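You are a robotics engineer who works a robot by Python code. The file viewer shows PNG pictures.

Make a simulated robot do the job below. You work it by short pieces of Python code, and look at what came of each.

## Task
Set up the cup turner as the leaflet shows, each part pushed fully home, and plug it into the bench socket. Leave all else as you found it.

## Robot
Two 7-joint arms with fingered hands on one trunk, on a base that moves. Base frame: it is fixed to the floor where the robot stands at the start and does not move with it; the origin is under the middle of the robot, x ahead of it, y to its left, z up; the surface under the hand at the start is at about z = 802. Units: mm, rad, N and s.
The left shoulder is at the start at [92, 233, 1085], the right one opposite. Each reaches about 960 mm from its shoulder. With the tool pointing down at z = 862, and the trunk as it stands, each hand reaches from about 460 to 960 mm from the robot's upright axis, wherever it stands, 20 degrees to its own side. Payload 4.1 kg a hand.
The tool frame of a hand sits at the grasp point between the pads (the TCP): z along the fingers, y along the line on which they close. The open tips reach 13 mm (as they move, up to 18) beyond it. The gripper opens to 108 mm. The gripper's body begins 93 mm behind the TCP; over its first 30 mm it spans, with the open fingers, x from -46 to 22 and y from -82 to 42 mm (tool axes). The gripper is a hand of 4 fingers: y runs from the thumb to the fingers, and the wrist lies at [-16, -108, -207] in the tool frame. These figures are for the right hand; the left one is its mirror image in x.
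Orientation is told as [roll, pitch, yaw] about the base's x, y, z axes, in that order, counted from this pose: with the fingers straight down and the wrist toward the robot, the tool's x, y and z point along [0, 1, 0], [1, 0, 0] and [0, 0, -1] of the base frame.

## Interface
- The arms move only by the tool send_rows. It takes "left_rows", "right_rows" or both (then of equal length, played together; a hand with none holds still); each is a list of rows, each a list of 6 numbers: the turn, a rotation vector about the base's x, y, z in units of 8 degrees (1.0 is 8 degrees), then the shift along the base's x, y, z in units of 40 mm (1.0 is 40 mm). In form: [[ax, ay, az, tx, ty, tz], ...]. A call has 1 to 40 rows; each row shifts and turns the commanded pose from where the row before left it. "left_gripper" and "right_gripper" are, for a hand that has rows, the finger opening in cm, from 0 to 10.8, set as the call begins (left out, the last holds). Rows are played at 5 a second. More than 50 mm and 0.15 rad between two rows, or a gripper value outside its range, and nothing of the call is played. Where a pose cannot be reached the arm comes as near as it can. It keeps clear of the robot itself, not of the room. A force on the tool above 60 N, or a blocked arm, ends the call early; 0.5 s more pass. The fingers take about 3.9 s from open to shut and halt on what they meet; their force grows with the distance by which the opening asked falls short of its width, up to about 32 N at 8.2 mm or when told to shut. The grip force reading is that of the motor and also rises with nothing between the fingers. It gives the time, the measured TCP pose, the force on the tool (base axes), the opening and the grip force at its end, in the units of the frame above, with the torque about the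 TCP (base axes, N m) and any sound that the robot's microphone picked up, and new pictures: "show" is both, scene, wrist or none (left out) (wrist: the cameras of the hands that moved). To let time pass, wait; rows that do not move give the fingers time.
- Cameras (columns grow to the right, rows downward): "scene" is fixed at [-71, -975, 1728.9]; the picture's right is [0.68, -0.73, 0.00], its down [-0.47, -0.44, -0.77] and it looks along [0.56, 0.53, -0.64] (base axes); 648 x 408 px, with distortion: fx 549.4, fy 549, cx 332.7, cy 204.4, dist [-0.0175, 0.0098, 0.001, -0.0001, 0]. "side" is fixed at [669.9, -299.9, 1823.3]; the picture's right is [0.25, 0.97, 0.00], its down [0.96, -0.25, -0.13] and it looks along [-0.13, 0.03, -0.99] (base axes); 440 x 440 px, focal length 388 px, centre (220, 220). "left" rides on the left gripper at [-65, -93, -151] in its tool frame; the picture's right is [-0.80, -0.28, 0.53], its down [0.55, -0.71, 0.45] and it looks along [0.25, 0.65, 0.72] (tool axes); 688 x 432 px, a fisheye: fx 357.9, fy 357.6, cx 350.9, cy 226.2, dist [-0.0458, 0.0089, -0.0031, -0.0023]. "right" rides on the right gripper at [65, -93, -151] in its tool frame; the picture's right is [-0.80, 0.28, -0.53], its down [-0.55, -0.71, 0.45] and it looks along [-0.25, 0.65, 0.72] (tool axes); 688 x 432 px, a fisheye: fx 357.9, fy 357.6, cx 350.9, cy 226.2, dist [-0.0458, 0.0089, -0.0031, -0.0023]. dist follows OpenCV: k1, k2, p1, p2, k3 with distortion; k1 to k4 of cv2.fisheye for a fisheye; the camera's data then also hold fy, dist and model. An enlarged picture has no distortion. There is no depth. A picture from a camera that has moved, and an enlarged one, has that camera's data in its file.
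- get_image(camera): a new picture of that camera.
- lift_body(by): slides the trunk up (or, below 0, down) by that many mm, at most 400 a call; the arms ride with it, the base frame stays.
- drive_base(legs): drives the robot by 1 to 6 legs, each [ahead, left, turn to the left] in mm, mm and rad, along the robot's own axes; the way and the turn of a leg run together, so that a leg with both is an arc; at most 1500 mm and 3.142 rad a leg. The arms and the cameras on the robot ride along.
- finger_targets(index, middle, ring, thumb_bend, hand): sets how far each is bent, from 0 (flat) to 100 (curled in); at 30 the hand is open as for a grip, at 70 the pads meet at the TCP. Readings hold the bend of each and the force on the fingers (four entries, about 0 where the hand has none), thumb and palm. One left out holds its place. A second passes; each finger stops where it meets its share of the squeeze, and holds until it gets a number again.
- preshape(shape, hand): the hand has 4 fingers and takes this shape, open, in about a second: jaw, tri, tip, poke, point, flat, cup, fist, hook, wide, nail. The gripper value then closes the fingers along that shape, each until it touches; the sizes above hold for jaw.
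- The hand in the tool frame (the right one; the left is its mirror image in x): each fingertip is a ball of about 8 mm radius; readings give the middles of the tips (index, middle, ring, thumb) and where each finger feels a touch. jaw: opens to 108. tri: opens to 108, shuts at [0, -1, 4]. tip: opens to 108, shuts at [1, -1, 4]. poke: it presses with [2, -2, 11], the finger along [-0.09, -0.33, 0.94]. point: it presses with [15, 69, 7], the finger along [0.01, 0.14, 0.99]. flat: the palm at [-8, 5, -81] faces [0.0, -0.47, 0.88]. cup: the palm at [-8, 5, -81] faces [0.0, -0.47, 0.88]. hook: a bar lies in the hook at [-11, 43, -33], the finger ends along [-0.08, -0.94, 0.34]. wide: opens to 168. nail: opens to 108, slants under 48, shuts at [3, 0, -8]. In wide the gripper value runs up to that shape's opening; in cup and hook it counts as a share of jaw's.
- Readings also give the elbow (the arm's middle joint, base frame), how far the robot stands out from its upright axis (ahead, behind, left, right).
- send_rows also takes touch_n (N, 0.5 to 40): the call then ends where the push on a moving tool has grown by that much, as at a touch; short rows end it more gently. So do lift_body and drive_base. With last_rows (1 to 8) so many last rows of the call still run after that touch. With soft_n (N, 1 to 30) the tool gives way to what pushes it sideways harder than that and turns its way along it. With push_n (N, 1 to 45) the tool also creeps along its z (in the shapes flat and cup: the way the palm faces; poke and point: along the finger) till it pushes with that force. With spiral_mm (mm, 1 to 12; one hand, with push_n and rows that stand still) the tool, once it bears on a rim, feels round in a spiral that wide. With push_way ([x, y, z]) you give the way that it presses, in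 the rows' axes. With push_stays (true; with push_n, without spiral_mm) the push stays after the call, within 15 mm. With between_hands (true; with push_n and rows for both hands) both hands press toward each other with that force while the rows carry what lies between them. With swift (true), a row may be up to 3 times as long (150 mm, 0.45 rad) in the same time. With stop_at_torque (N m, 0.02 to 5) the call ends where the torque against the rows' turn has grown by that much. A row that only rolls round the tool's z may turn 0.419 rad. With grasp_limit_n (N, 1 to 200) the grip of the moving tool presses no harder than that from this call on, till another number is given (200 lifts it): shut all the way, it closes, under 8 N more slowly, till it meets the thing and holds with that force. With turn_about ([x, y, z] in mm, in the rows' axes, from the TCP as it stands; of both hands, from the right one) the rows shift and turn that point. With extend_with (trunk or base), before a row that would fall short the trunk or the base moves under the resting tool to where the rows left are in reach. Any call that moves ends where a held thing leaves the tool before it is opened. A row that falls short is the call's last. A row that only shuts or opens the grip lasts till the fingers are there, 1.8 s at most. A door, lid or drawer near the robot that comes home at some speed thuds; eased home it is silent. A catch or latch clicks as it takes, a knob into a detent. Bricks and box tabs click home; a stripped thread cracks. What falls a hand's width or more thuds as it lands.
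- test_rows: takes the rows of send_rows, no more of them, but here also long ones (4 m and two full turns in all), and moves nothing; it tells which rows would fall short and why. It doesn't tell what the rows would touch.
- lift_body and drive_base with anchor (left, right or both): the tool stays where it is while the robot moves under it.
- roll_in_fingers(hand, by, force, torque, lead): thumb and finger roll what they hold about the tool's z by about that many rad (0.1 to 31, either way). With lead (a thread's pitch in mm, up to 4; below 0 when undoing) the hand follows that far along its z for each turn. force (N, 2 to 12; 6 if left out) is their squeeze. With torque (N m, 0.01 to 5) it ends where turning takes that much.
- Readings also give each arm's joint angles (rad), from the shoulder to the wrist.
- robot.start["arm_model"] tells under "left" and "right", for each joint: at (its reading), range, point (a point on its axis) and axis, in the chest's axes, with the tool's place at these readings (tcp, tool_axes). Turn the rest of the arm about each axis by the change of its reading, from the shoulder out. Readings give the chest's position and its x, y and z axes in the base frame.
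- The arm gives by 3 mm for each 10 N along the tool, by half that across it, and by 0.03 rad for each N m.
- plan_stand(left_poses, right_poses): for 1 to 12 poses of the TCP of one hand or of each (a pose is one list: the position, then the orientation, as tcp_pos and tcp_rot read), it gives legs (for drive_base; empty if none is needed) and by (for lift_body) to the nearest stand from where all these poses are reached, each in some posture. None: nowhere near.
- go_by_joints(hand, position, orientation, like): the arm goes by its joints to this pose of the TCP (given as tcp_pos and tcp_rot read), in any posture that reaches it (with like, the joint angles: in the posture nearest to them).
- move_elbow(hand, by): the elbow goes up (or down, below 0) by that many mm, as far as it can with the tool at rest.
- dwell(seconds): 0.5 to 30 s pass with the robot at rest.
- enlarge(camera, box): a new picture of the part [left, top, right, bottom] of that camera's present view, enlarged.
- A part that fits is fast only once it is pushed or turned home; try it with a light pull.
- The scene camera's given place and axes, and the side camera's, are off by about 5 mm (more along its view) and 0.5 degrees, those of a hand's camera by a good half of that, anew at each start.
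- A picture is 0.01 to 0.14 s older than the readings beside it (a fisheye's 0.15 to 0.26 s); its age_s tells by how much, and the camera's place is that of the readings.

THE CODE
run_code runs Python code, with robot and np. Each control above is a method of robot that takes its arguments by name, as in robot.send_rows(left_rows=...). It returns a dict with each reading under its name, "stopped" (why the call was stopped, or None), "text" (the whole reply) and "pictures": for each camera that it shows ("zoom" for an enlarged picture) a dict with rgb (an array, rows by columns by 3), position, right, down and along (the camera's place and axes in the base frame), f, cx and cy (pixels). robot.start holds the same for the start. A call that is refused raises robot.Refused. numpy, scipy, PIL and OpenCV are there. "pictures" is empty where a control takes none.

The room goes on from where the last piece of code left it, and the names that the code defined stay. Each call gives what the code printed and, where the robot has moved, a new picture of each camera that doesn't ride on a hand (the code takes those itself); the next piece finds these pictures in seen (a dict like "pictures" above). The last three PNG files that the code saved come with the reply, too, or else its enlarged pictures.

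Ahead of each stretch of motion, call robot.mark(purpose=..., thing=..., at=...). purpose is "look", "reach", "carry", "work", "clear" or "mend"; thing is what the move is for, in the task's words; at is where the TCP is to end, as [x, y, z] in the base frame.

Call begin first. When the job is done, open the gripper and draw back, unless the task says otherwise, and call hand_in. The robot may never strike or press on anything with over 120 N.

Request:
begin()

```text
The code runs in /workdir/runs/start0.
clock: 0.0
left_tcp_pos: [670.4, 70.1, 1023.2]
left_tcp_rot: [0.003, 0.003, 0.0]
left_wrist_force: [0.1, 0.1, -0.1]
left_wrist_torque: [-0.02, 0.01, 0.02]
left_grip_width: 107.8
left_grip_force: 0.0
left_shape: jaw
left_bend: [30.0, 30.0, 30.0, 30.0]
left_finger forces: [0.1, 0.0, 0.1, 0.1, 0.0, 0.0]
left_fingertips: [[-9.4, 61.5, 4.1], [9.5, 61.5, 4.3], [28.5, 61.4, 0.0], [6.9, -61.2, 2.5]]
left_joint angles: [1.543, 0.833, -1.091, 1.937, 1.122, -1.611, 1.386]
left_elbow: [435.7, 396.5, 1141.3]
right_tcp_pos: [512.1, -440.6, 1070.6]
right_tcp_rot: [0.002, 0.0, -0.001]
right_wrist_force: [0.1, -0.1, 0.7]
right_wrist_torque: [-0.01, 0.03, 0.0]
right_grip_width: 107.9
right_grip_force: 0.0
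right_shape: jaw
right_bend: [30.0, 30.0, 30.0, 30.0]
right_finger forces: [0.0, 0.0, 0.0, 0.2, 0.0, 0.0]
right_fingertips: [[8.9, 61.1, 4.1], [-10.2, 62.5, 4.2], [-28.1, 61.4, 0.0], [-6.7, -60.6, 1.7]]
right_joint angles: [0.354, 2.136, -0.113, 2.203, 1.756, -0.934, 0.731]
right_elbow: [73.4, -564.4, 1271.6]
trunk travel left (down, up): [-572.0, 368.0]
robot x, y, heading: [0.5, -1.3, -0.001]
stands out: [753.0, 289.0, 460.0, 649.0]
chest position: [3.4, -0.8, 1064.8]
chest axes: [[1.0, 0.0, -0.0035], [0.0, 1.0, 0.0012], [0.0035, -0.0012, 1.0]]
at 0 s; pictures: scene, side
```

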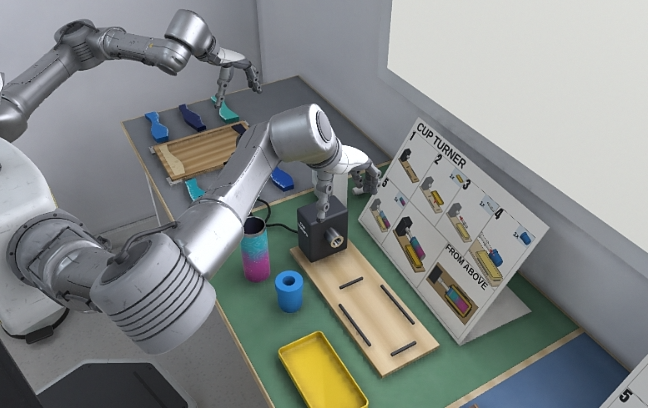

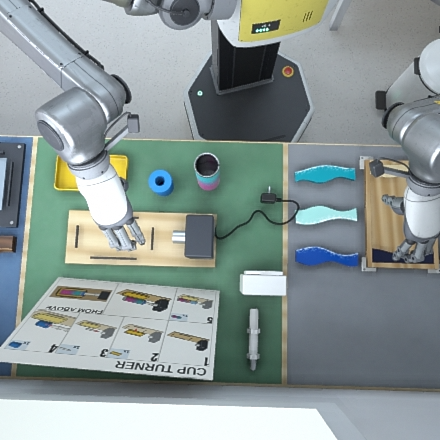

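```python
from PIL import Image
def save(p,name):
    Image.fromarray(np.asarray(p['rgb']).astype(np.uint8)).save(name)
def zoom(cam,box,name):
    r=robot.enlarge(camera=cam,box=box)
    p=r['pictures']['zoom']; save(p,name); return p
p=zoom('scene',[350,105,560,350],'a.png')
print({k:v for k,v in p.items() if k!='rgb'},p['rgb'].shape)
p=zoom('side',[0,260,230,390],'b.png')
p=zoom('side',[130,130,320,390],'c.png')
print(robot.start.keys())
print(robot.start['arm_model'])
```

```text
{'position': array([ -71. , -975. , 1728.9]), 'right': array([ 0.6847, -0.7288,  0.    ]), 'down': array([-0.4669, -0.4386, -0.7679]), 'along': array([ 0.5597,  0.5258, -0.6406]), 'f': 917.1, 'cx': 119.1, 'cy': 166.8, 'age_s': 0.035} (411, 648, 3)
dict_keys(['stopped', 'text', 'clock', 'left_tcp_pos', 'left_tcp_rot', 'left_wrist_force', 'left_wrist_torque', 'left_grip_width', 'left_grip_force', 'left_shape', 'left_bend', 'left_finger forces', 'left_fingertips', 'left_joint angles', 'left_elbow', 'right_tcp_pos', 'right_tcp_rot', 'right_wrist_force', 'right_wrist_torque', 'right_grip_width', 'right_grip_force', 'right_shape', 'right_bend', 'right_finger forces', 'right_fingertips', 'right_joint angles', 'right_elbow', 'trunk travel left (down, up)', 'robot x, y, heading', 'stands out', 'chest position', 'chest axes', 'pictures', 'arm_model'])
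{'left': {'at': [1.54287, 0.8327, -1.09101, 1.93784, 1.12277, -1.61129, 1.38509], 'range': [[-1.15192, 2.96706], [-0.40143, 2.56563], [-2.56563, 2.56563], [0.03491, 2.51327], [-2.86234, 2.86234], [-2.00713, 2.00713], [-3.00197, 3.00197]], 'point': [[66.3, 167.0, 0.3], [88.0, 234.4, 20.5], [186.8, 290.9, 35.4], [432.1, 395.7, 76.6], [475.6, 296.7, 98.1], [554.1, 88.5, 169.6], [587.5, 88.5, 125.9]], 'axis': [[0.001, -0.9557, -0.2943], [0.0245, -0.2942, 0.9554], [-0.8606, -0.4925, -0.1296], [0.2131, -0.1171, -0.97], [-0.1228, 0.9817, -0.1455], [-0.7814, -0.1861, -0.5957], [-0.6064, 0.0008, 0.7952]], 'slides': [False, False, False, False, False, False, False], 'tcp': [663.5, 72.1, -36.7], 'tool_axes': [[-0.0007, 1.0, -0.0015], [1.0, 0.0007, 0.0057], [0.0057, -0.0015, -1.0]]}, 'right': {'at': [0.355, 2.13716, -0.1131, 2.20191, 1.75528, -0.93375, 0.73059], 'range': [[-1.15192, 2.96706], [-0.40143, 2.56563], [-2.56563, 2.56563], [0.03491, 2.51327], [-2.86234, 2.86234], [-2.00713, 2.00713], [-3.00197, 3.00197]], 'point': [[66.3, -164.3, 0.7], [73.8, -237.5, 2.2], [63.1, -334.9, 62.1], [68.7, -560.9, 209.6], [172.8, -525.1, 215.7], [395.2, -453.3, 217.4], [428.6, -453.4, 173.7]], 'axis': [[-0.001, -0.955, 0.2967], [-0.9365, -0.1031, -0.3352], [-0.0933, -0.8481, 0.5216], [-0.2302, 0.528, 0.8174], [0.8372, 0.5357, -0.1103], [0.53, -0.7446, 0.4058], [0.6067, -0.0014, -0.7949]], 'slides': [False, False, False, False, False, False, False], 'tcp': [504.7, -437.5, 11.1], 'tool_axes': [[0.0007, 1.0, -0.0012], [1.0, -0.0007, 0.0061], [0.0061, -0.0012, -1.0]]}}
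at 0 s; pictures: a.png, b.png, c.png
```

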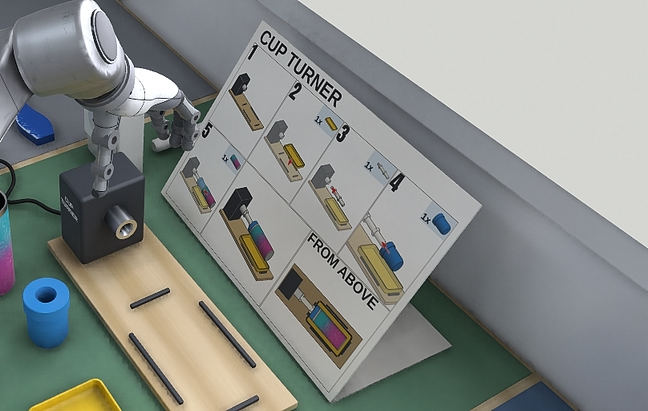

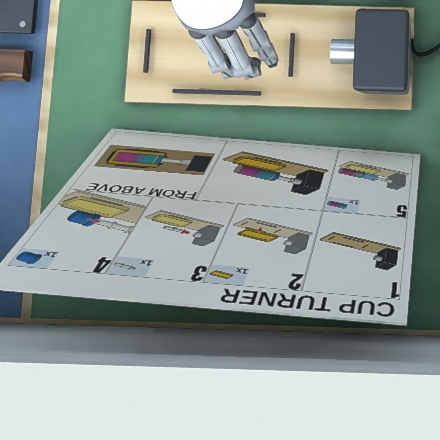

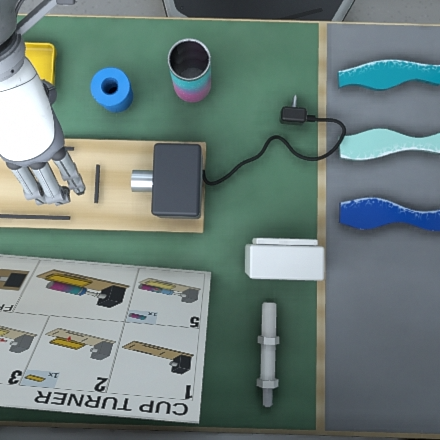

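```python
p=zoom('scene',[395,135,485,205],'a.png')
p=zoom('scene',[435,185,545,290],'b.png')
p=zoom('scene',[360,180,450,280],'c.png')
```

```text
at 0 s; pictures: a.png, b.png, c.png
```

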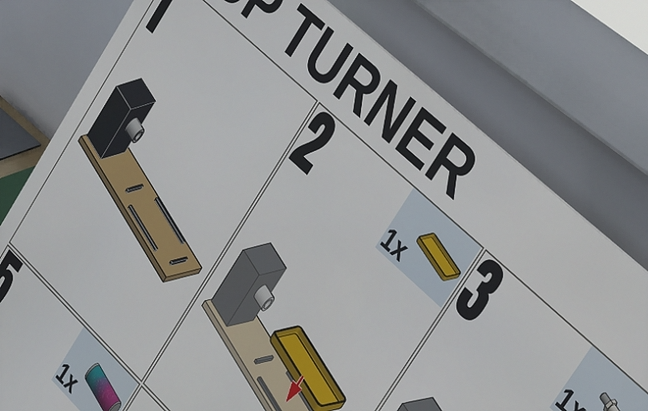

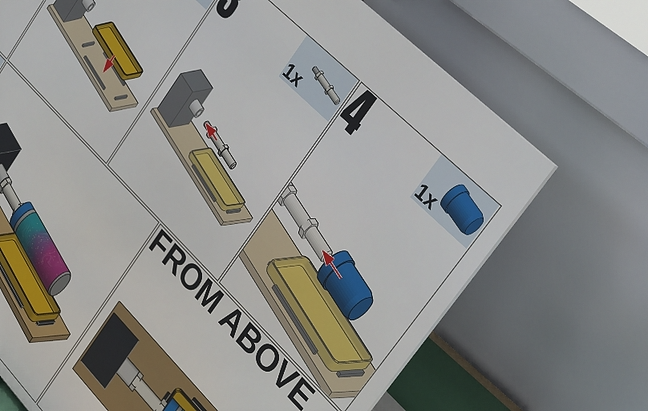

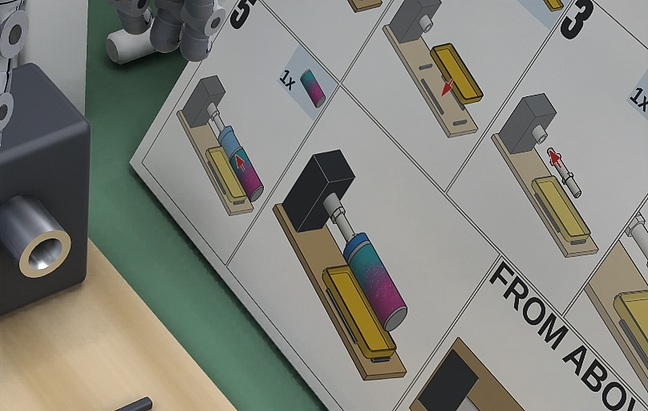

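```python
L0=robot.get_image(camera='left')['pictures']['left']; save(L0,'a.png')
R0=robot.get_image(camera='right')['pictures']['right']; save(R0,'b.png')
p=zoom('scene',[410,240,500,330],'c.png')
print({k:v for k,v in L0.items() if k!='rgb'})
print({k:v for k,v in R0.items() if k!='rgb'})
for c in robot.start['pictures']:
    print({k:v for k,v in robot.start['pictures'][c].items() if k!='rgb'})
```

```text
{'position': array([ 577.4,    5.7, 1173.3]), 'right': array([-0.2816, -0.7984, -0.5323]), 'down': array([-0.7069,  0.5477, -0.4475]), 'along': array([ 0.6488,  0.2502, -0.7187]), 'f': 357.9, 'cx': 350.9, 'cy': 226.2, 'fy': 357.6, 'dist': array([-0.0458,  0.0089, -0.0031, -0.0023]), 'model': 'fisheye', 'age_s': 0.219}
{'position': array([ 419.6, -375.3, 1222.8]), 'right': array([ 0.2838, -0.7985,  0.531 ]), 'down': array([-0.706 , -0.5487, -0.4478]), 'along': array([ 0.6489, -0.2478, -0.7194]), 'f': 357.9, 'cx': 350.9, 'cy': 226.2, 'fy': 357.6, 'dist': array([-0.0458,  0.0089, -0.0031, -0.0023]), 'model': 'fisheye', 'age_s': 0.236}
{'position': array([ -71. , -975. , 1728.9]), 'right': array([ 0.6847, -0.7288,  0.    ]), 'down': array([-0.4669, -0.4386, -0.7679]), 'along': array([ 0.5597,  0.5258, -0.6406]), 'f': 549.4, 'cx': 332.7, 'cy': 204.4, 'fy': 549.0, 'dist': array([-0.0175,  0.0098,  0.001 , -0.0001,  0.    ]), 'model': 'radial', 'age_s': 0.035}
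{'position': array([ 419.6, -375.3, 1222.8]), 'right': array([ 0.2838, -0.7985,  0.531 ]), 'down': array([-0.706 , -0.5487, -0.4478]), 'along': array([ 0.6489, -0.2478, -0.7194]), 'f': 357.9, 'cx': 350.9, 'cy': 226.2, 'fy': 357.6, 'dist': array([-0.0458,  0.0089, -0.0031, -0.0023]), 'model': 'fisheye', 'age_s': 0.236}
{'position': array([ 577.4,    5.7, 1173.3]), 'right': array([-0.2816, -0.7984, -0.5323]), 'down': array([-0.7069,  0.5477, -0.4475]), 'along': array([ 0.6488,  0.2502, -0.7187]), 'f': 357.9, 'cx': 350.9, 'cy': 226.2, 'fy': 357.6, 'dist': array([-0.0458,  0.0089, -0.0031, -0.0023]), 'model': 'fisheye', 'age_s': 0.219}
{'position': array([ 669.9, -299.9, 1823.3]), 'right': array([0.2504, 0.9681, 0.    ]), 'down': array([ 0.9595, -0.2482, -0.1331]), 'along': array([-0.1288,  0.0333, -0.9911]), 'f': 387.7, 'cx': 220.0, 'cy': 220.0, 'age_s': 0.025}
at 0 s; pictures: a.png, b.png, c.png
```

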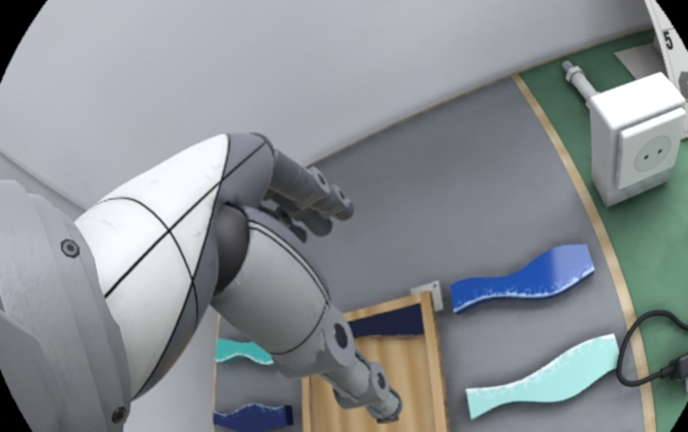

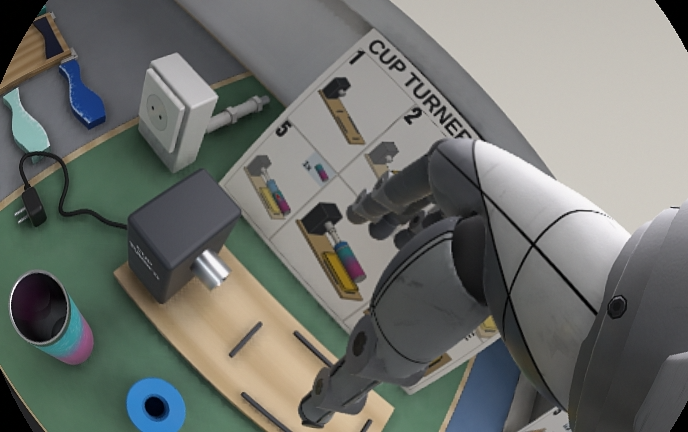

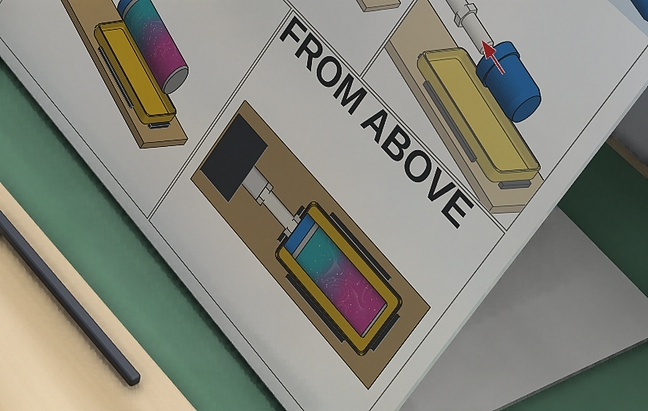

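```python
import cv2
def ray(p,u,v):
    f=p['f']; fy=p.get('fy',f)
    if 'dist' in p and p.get('model') is not None:
        K=np.array([[f,0,p['cx']],[0,fy,p['cy']],[0,0,1.]])
        pts=np.array([[[u,v]]],float)
        if p['model']=='fisheye':
            x,y=cv2.fisheye.undistortPoints(pts,K,np.array(p['dist'],float))[0,0]
        else:
            x,y=cv2.undistortPoints(pts,K,np.array(p['dist'],float))[0,0]
    else:
        x=(u-p['cx'])/f; y=(v-p['cy'])/fy
    d=x*np.array(p['right'])+y*np.array(p['down'])+np.array(p['along'])
    return np.array(p['position'],float), d/np.linalg.norm(d)
def onz(p,u,v,z):
    o,d=ray(p,u,v); return o+d*(z-o[2])/d[2]
def tri(*obs):
    A=np.zeros((3,3));b=np.zeros(3);rs=[]
    for p,u,v in obs:
        o,d=ray(p,u,v); M=np.eye(3)-np.outer(d,d); A+=M;b+=M@o; rs.append((o,M))
    X=np.linalg.solve(A,b)
    return X,[round(float(np.linalg.norm(M@(X-o))),1) for o,M in rs]
def proj(p,X):
    X=np.atleast_2d(np.array(X,float))-np.array(p['position'])
    c=np.stack([X@np.array(p['right']),X@np.array(p['down']),X@np.array(p['along'])],1)
    f=p['f']; fy=p.get('fy',f)
    K=np.array([[f,0,p['cx']],[0,fy,p['cy']],[0,0,1.]])
    if 'dist' in p and p.get('model') is not None:
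        if p['model']=='fisheye':
            uv=cv2.fisheye.projectPoints(c[None],np.zeros(3),np.zeros(3),K,np.array(p['dist'],float))[0][0]
        else:
            uv=cv2.projectPoints(c,np.zeros(3),np.zeros(3),K,np.array(p['dist'],float))[0][:,0]
    else:
        uv=np.stack([c[:,0]/c[:,2]*f+p['cx'],c[:,1]/c[:,2]*fy+p['cy']],1)
    return uv
def zs(cam,box,name,k=2):
    p=robot.enlarge(camera=cam,box=box)['pictures']['zoom']
    im=Image.fromarray(np.asarray(p['rgb']).astype(np.uint8))
    im=im.resize((im.width*k,im.height*k),Image.BICUBIC); im.save(name)
    q=dict(p); q['rgb']=np.asarray(im); q['f']=p['f']*k
    if 'fy' in p: q['fy']=p['fy']*k
    q['cx']=(p['cx']+0.5)*k-0.5; q['cy']=(p['cy']+0.5)*k-0.5
    return q
np.set_printoptions(precision=1,suppress=True)
S_sp=zs('side',[218,300,292,374],'a.png')
R_sp=zs('right',[190,75,290,150],'b.png')
L_sp=zs('left',[540,45,640,125],'c.png')
for q in (S_sp,R_sp,L_sp): print({k:v for k,v in q.items() if k!='rgb'},q['rgb'].shape)
```

```text
{'position': array([ 669.9, -299.9, 1823.3]), 'right': array([0.3, 1. , 0. ]), 'down': array([ 1. , -0.2, -0.1]), 'along': array([-0.1,  0. , -1. ]), 'f': 4610.2, 'cx': 24.3, 'cy': -950.9, 'age_s': 0.025} (880, 880, 3)
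{'position': array([ 419.6, -375.3, 1222.8]), 'right': array([ 0.3, -0.8,  0.5]), 'down': array([-0.7, -0.5, -0.4]), 'along': array([ 0.6, -0.2, -0.7]), 'f': 3893.6, 'cx': 2058.1, 'cy': 2083.5, 'age_s': 0.236} (1376, 1376, 3)
{'position': array([ 577.4,    5.7, 1173.3]), 'right': array([-0.3, -0.8, -0.5]), 'down': array([-0.7,  0.5, -0.4]), 'along': array([ 0.6,  0.3, -0.7]), 'f': 1992.2, 'cx': -1224.5, 'cy': 1831.9, 'age_s': 0.219} (1376, 1376, 3)
at 0 s; pictures: a.png, b.png, c.png
```

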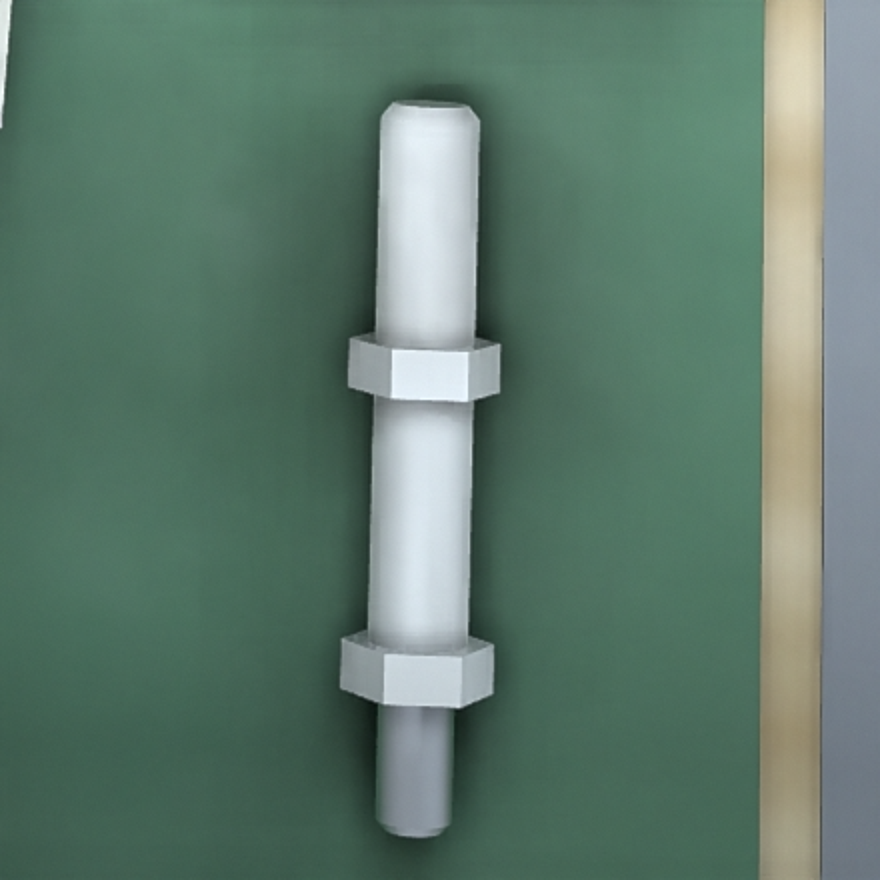

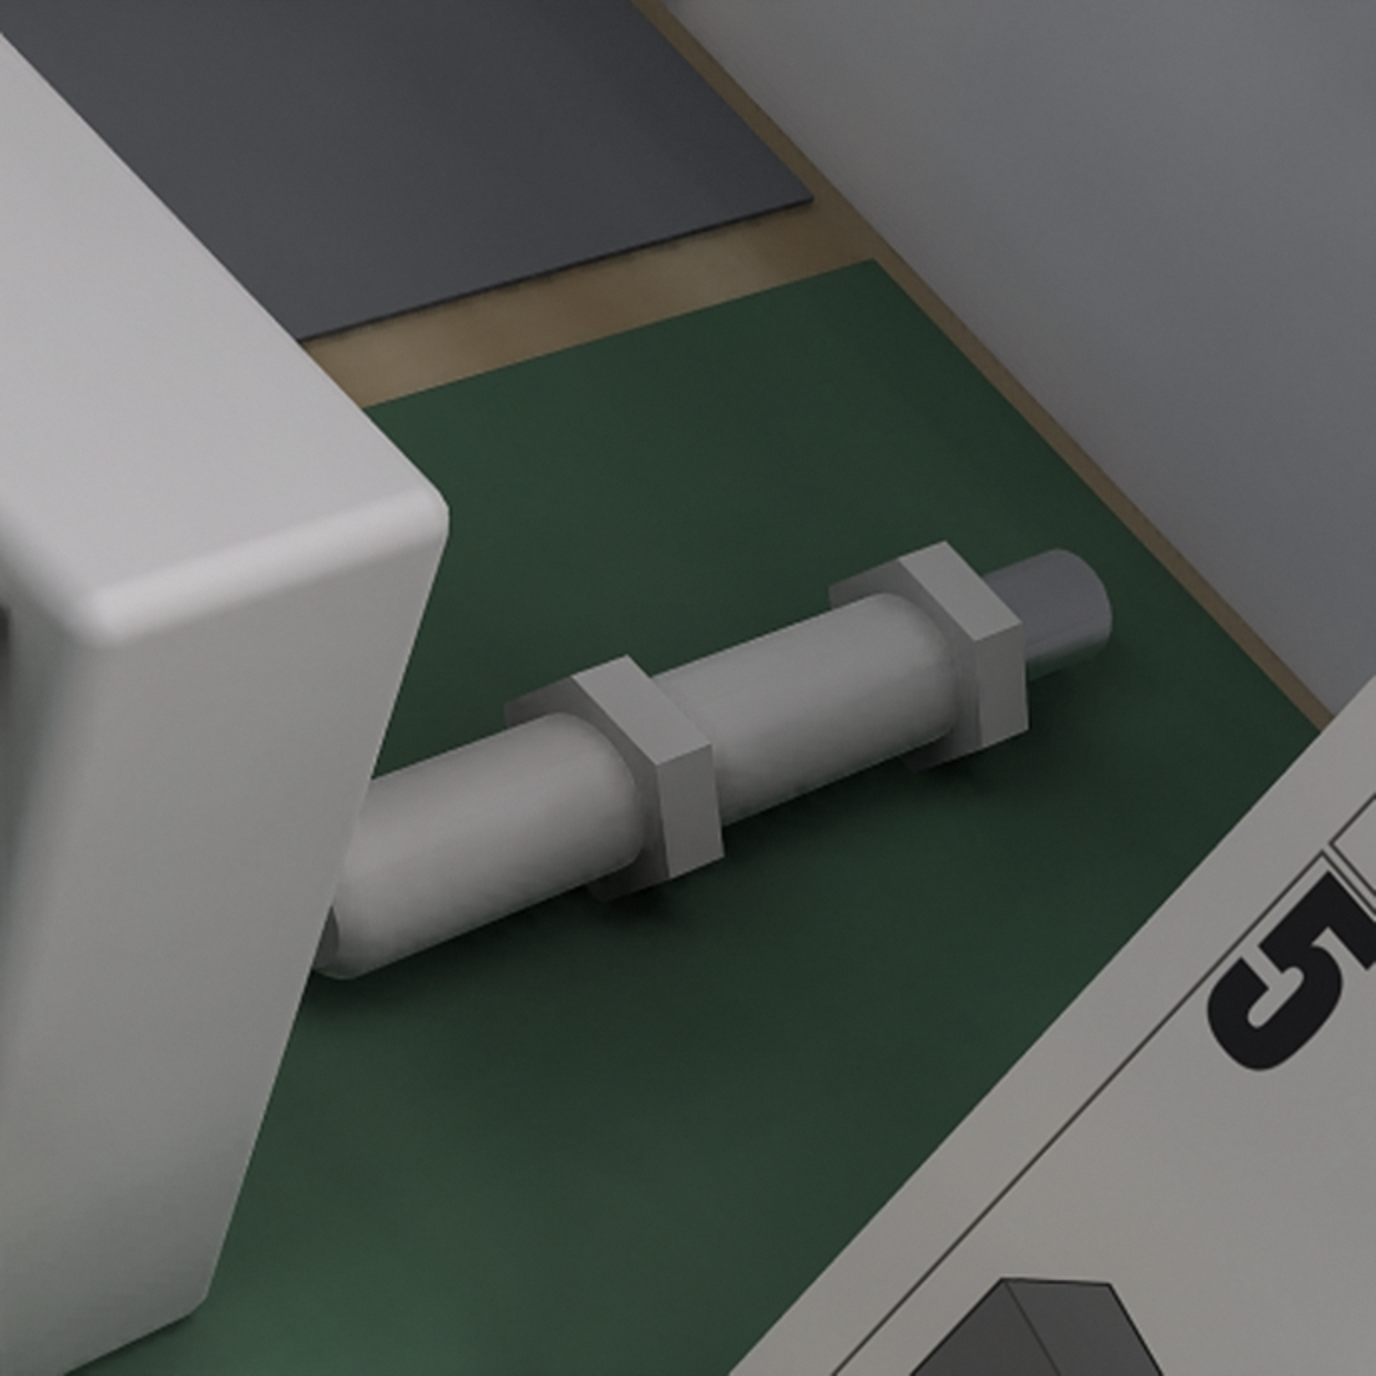

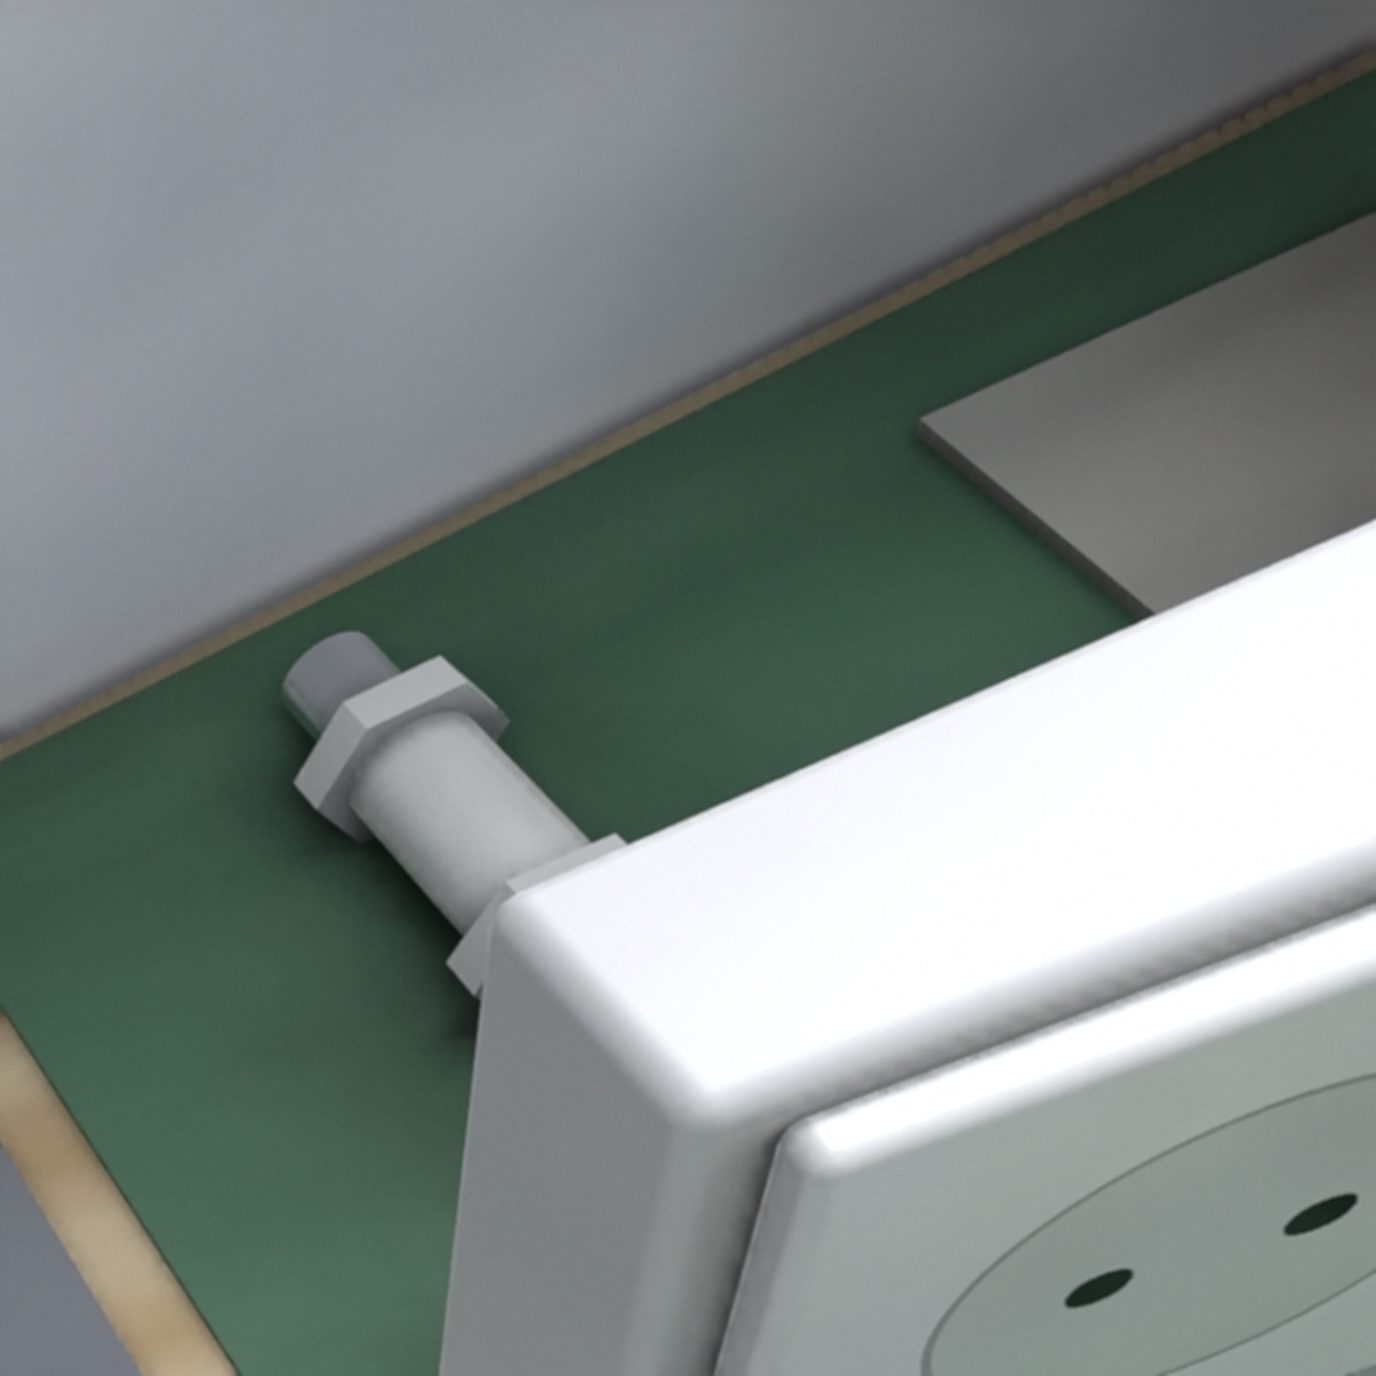

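```python
OBS={}
def ob(n,*o):
    OBS[n]=o; X,e=tri(*o); print(n,X,e); return X
ob('B_n-',(S_sp,384,652),(R_sp,974,642),(L_sp,467,681))
ob('B_n+',(S_sp,461,655),(R_sp,899,558),(L_sp,367,728))
ob('B_f+',(S_sp,461,708),(R_sp,945,541),(L_sp,343,702))
ob('B_f-',(S_sp,384,705),(R_sp,1021,622),(L_sp,441,656))
ob('A_n-',(S_sp,392,350),(R_sp,656,765))
ob('A_n+',(S_sp,469,352),(R_sp,573,676))
ob('A_f+',(S_sp,468,402),(R_sp,627,655),(L_sp,506,882))
ob('A_f-',(S_sp,391,399),(R_sp,710,742),(L_sp,616,834))
S_h=zs('side',[145,200,225,280],'a.png')
R_h=zs('right',[150,215,280,365],'b.png',k=2)
C_h=zs('scene',[280,205,390,295],'c.png')
```

```text
B_n- [ 885.9 -276.5  828.8] [2.0, 1.0, 1.2]
B_n+ [ 890.5 -261.2  829. ] [2.0, 0.9, 1.3]
B_f+ [ 900.4 -264.   828.6] [1.8, 1.1, 0.9]
B_f- [ 895.8 -279.2  828.5] [1.9, 1.2, 0.9]
A_n- [ 825.8 -259.8  830.7] [1.1, 1.1]
A_n+ [ 830.3 -244.5  830.8] [0.8, 0.8]
A_f+ [ 841.4 -246.4  828.4] [1.8, 1.0, 1.0]
A_f- [ 836.8 -261.7  828.5] [2.0, 1.1, 1.1]
at 0 s; pictures: a.png, b.png, c.png
```

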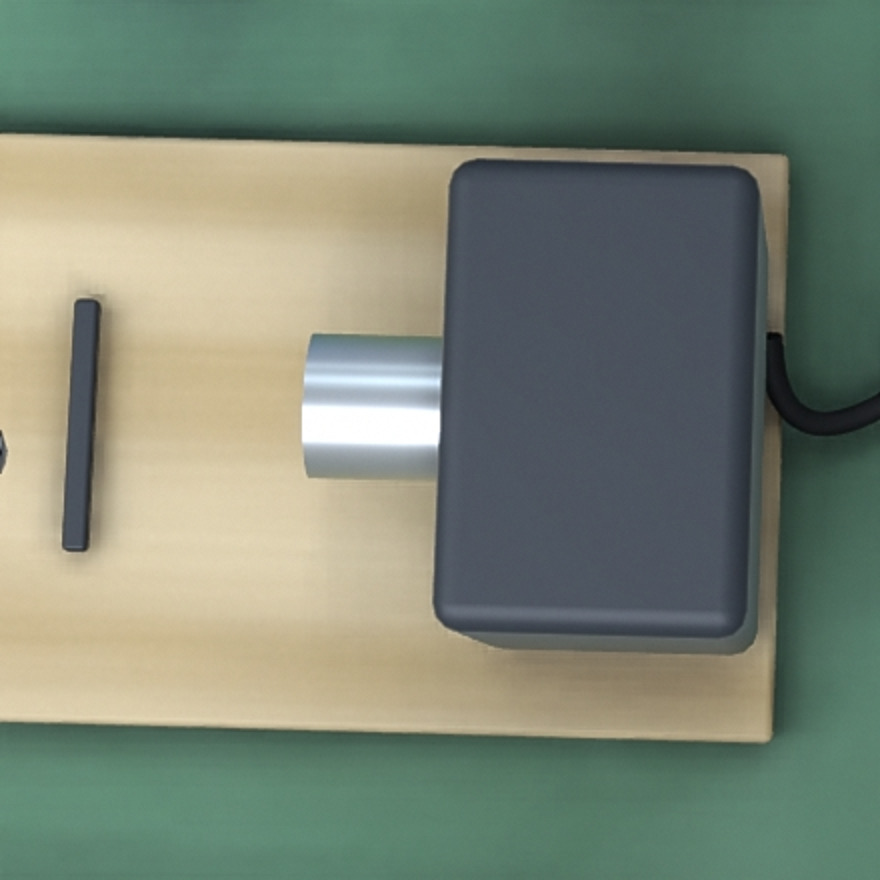

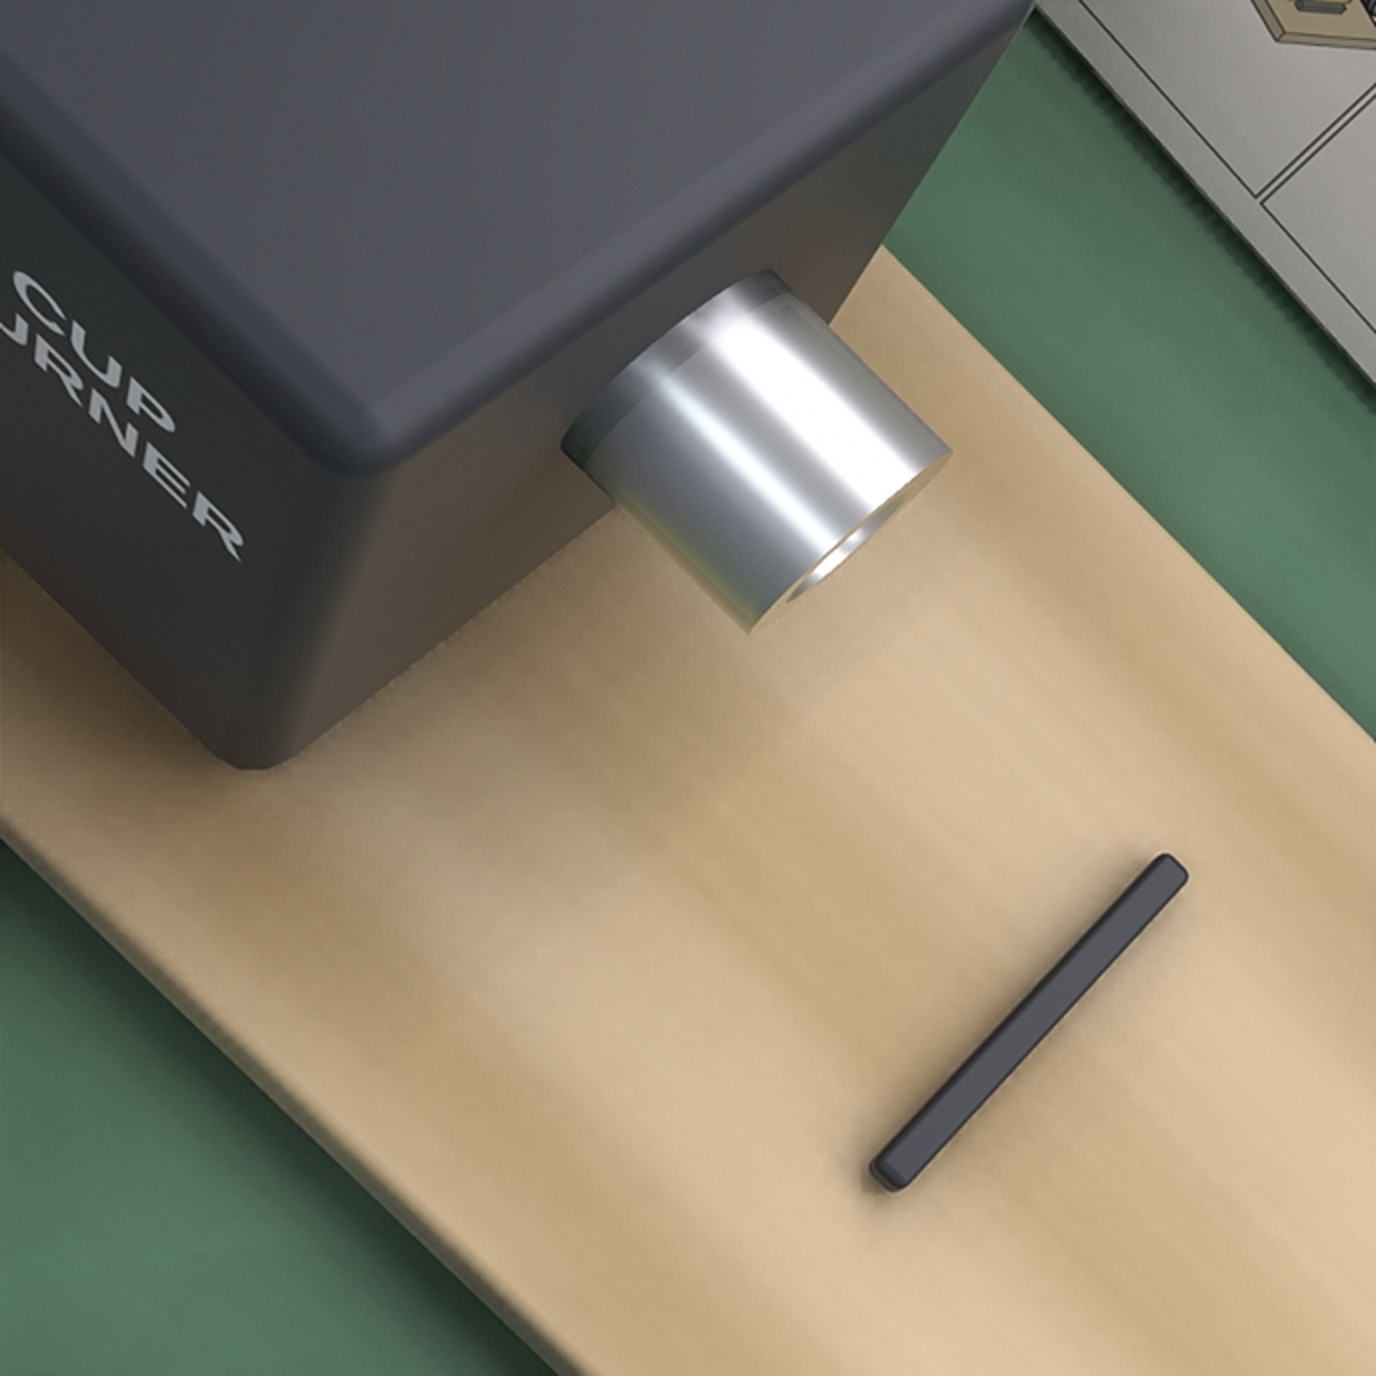

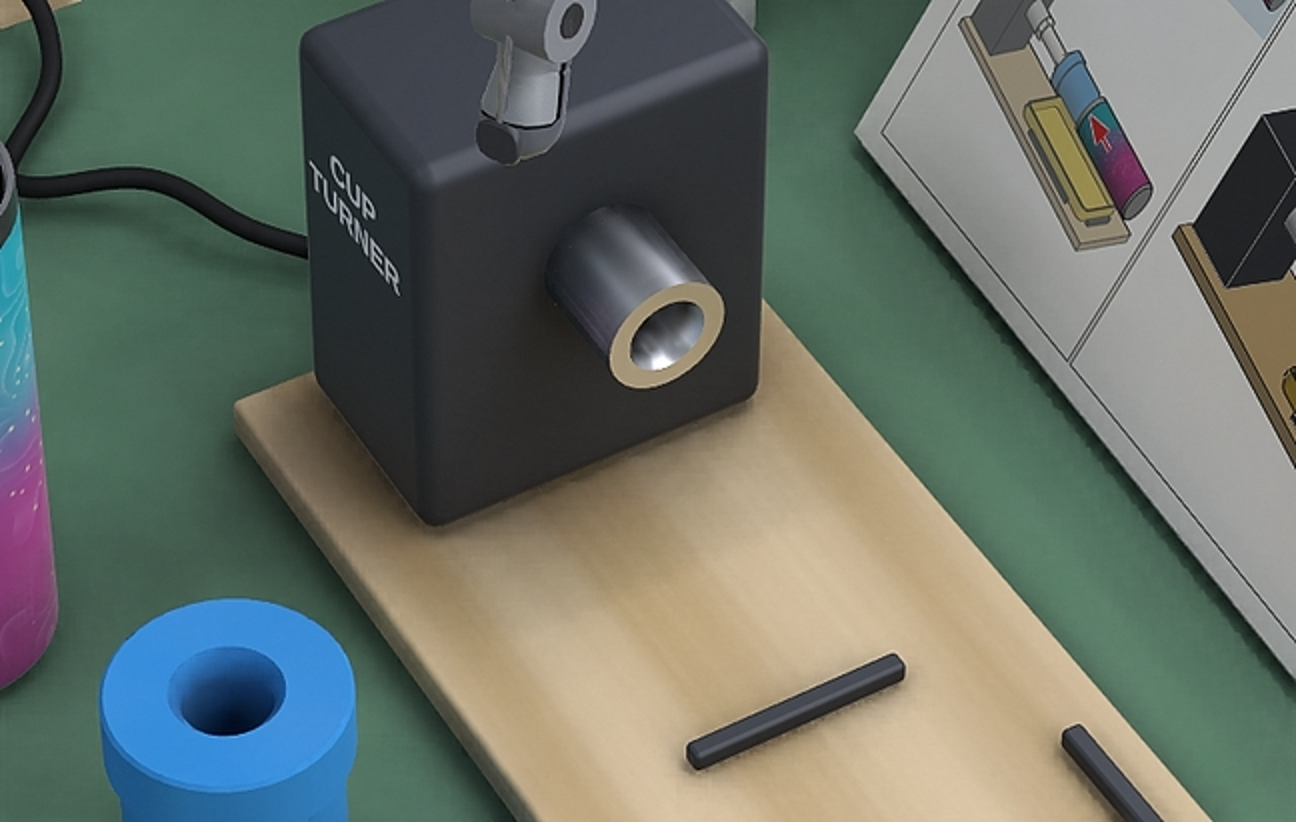

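```python
ob('hub',(S_h,311,405.5),(R_h,850.5,543),(C_h,666.5,335))
ob('rail1_near',(S_h,88,299),(R_h,892,1173),(C_h,692,749))
ob('rail1_far',(S_h,74.5,549),(R_h,1178,863),(C_h,899,657))
ob('board_n+',(S_h,789,155),(C_h,234,403))
S_b=zs('side',[50,145,180,275],'a.png',k=3)
R_b=zs('right',[210,300,410,432],'b.png',k=2)
C_b=zs('scene',[265,265,455,408],'c.png')
```

```text
hub [ 561.3 -387.5  900.1] [0.3, 5.0, 5.3]
rail1_near [ 516.3 -438.9  831.5] [0.7, 3.5, 4.2]
rail1_far [ 572.2 -455.   829.9] [0.5, 4.3, 4.7]
board_n+ [ 525.5 -273.   830. ] [2.8, 2.8]
at 0 s; pictures: a.png, b.png, c.png
```

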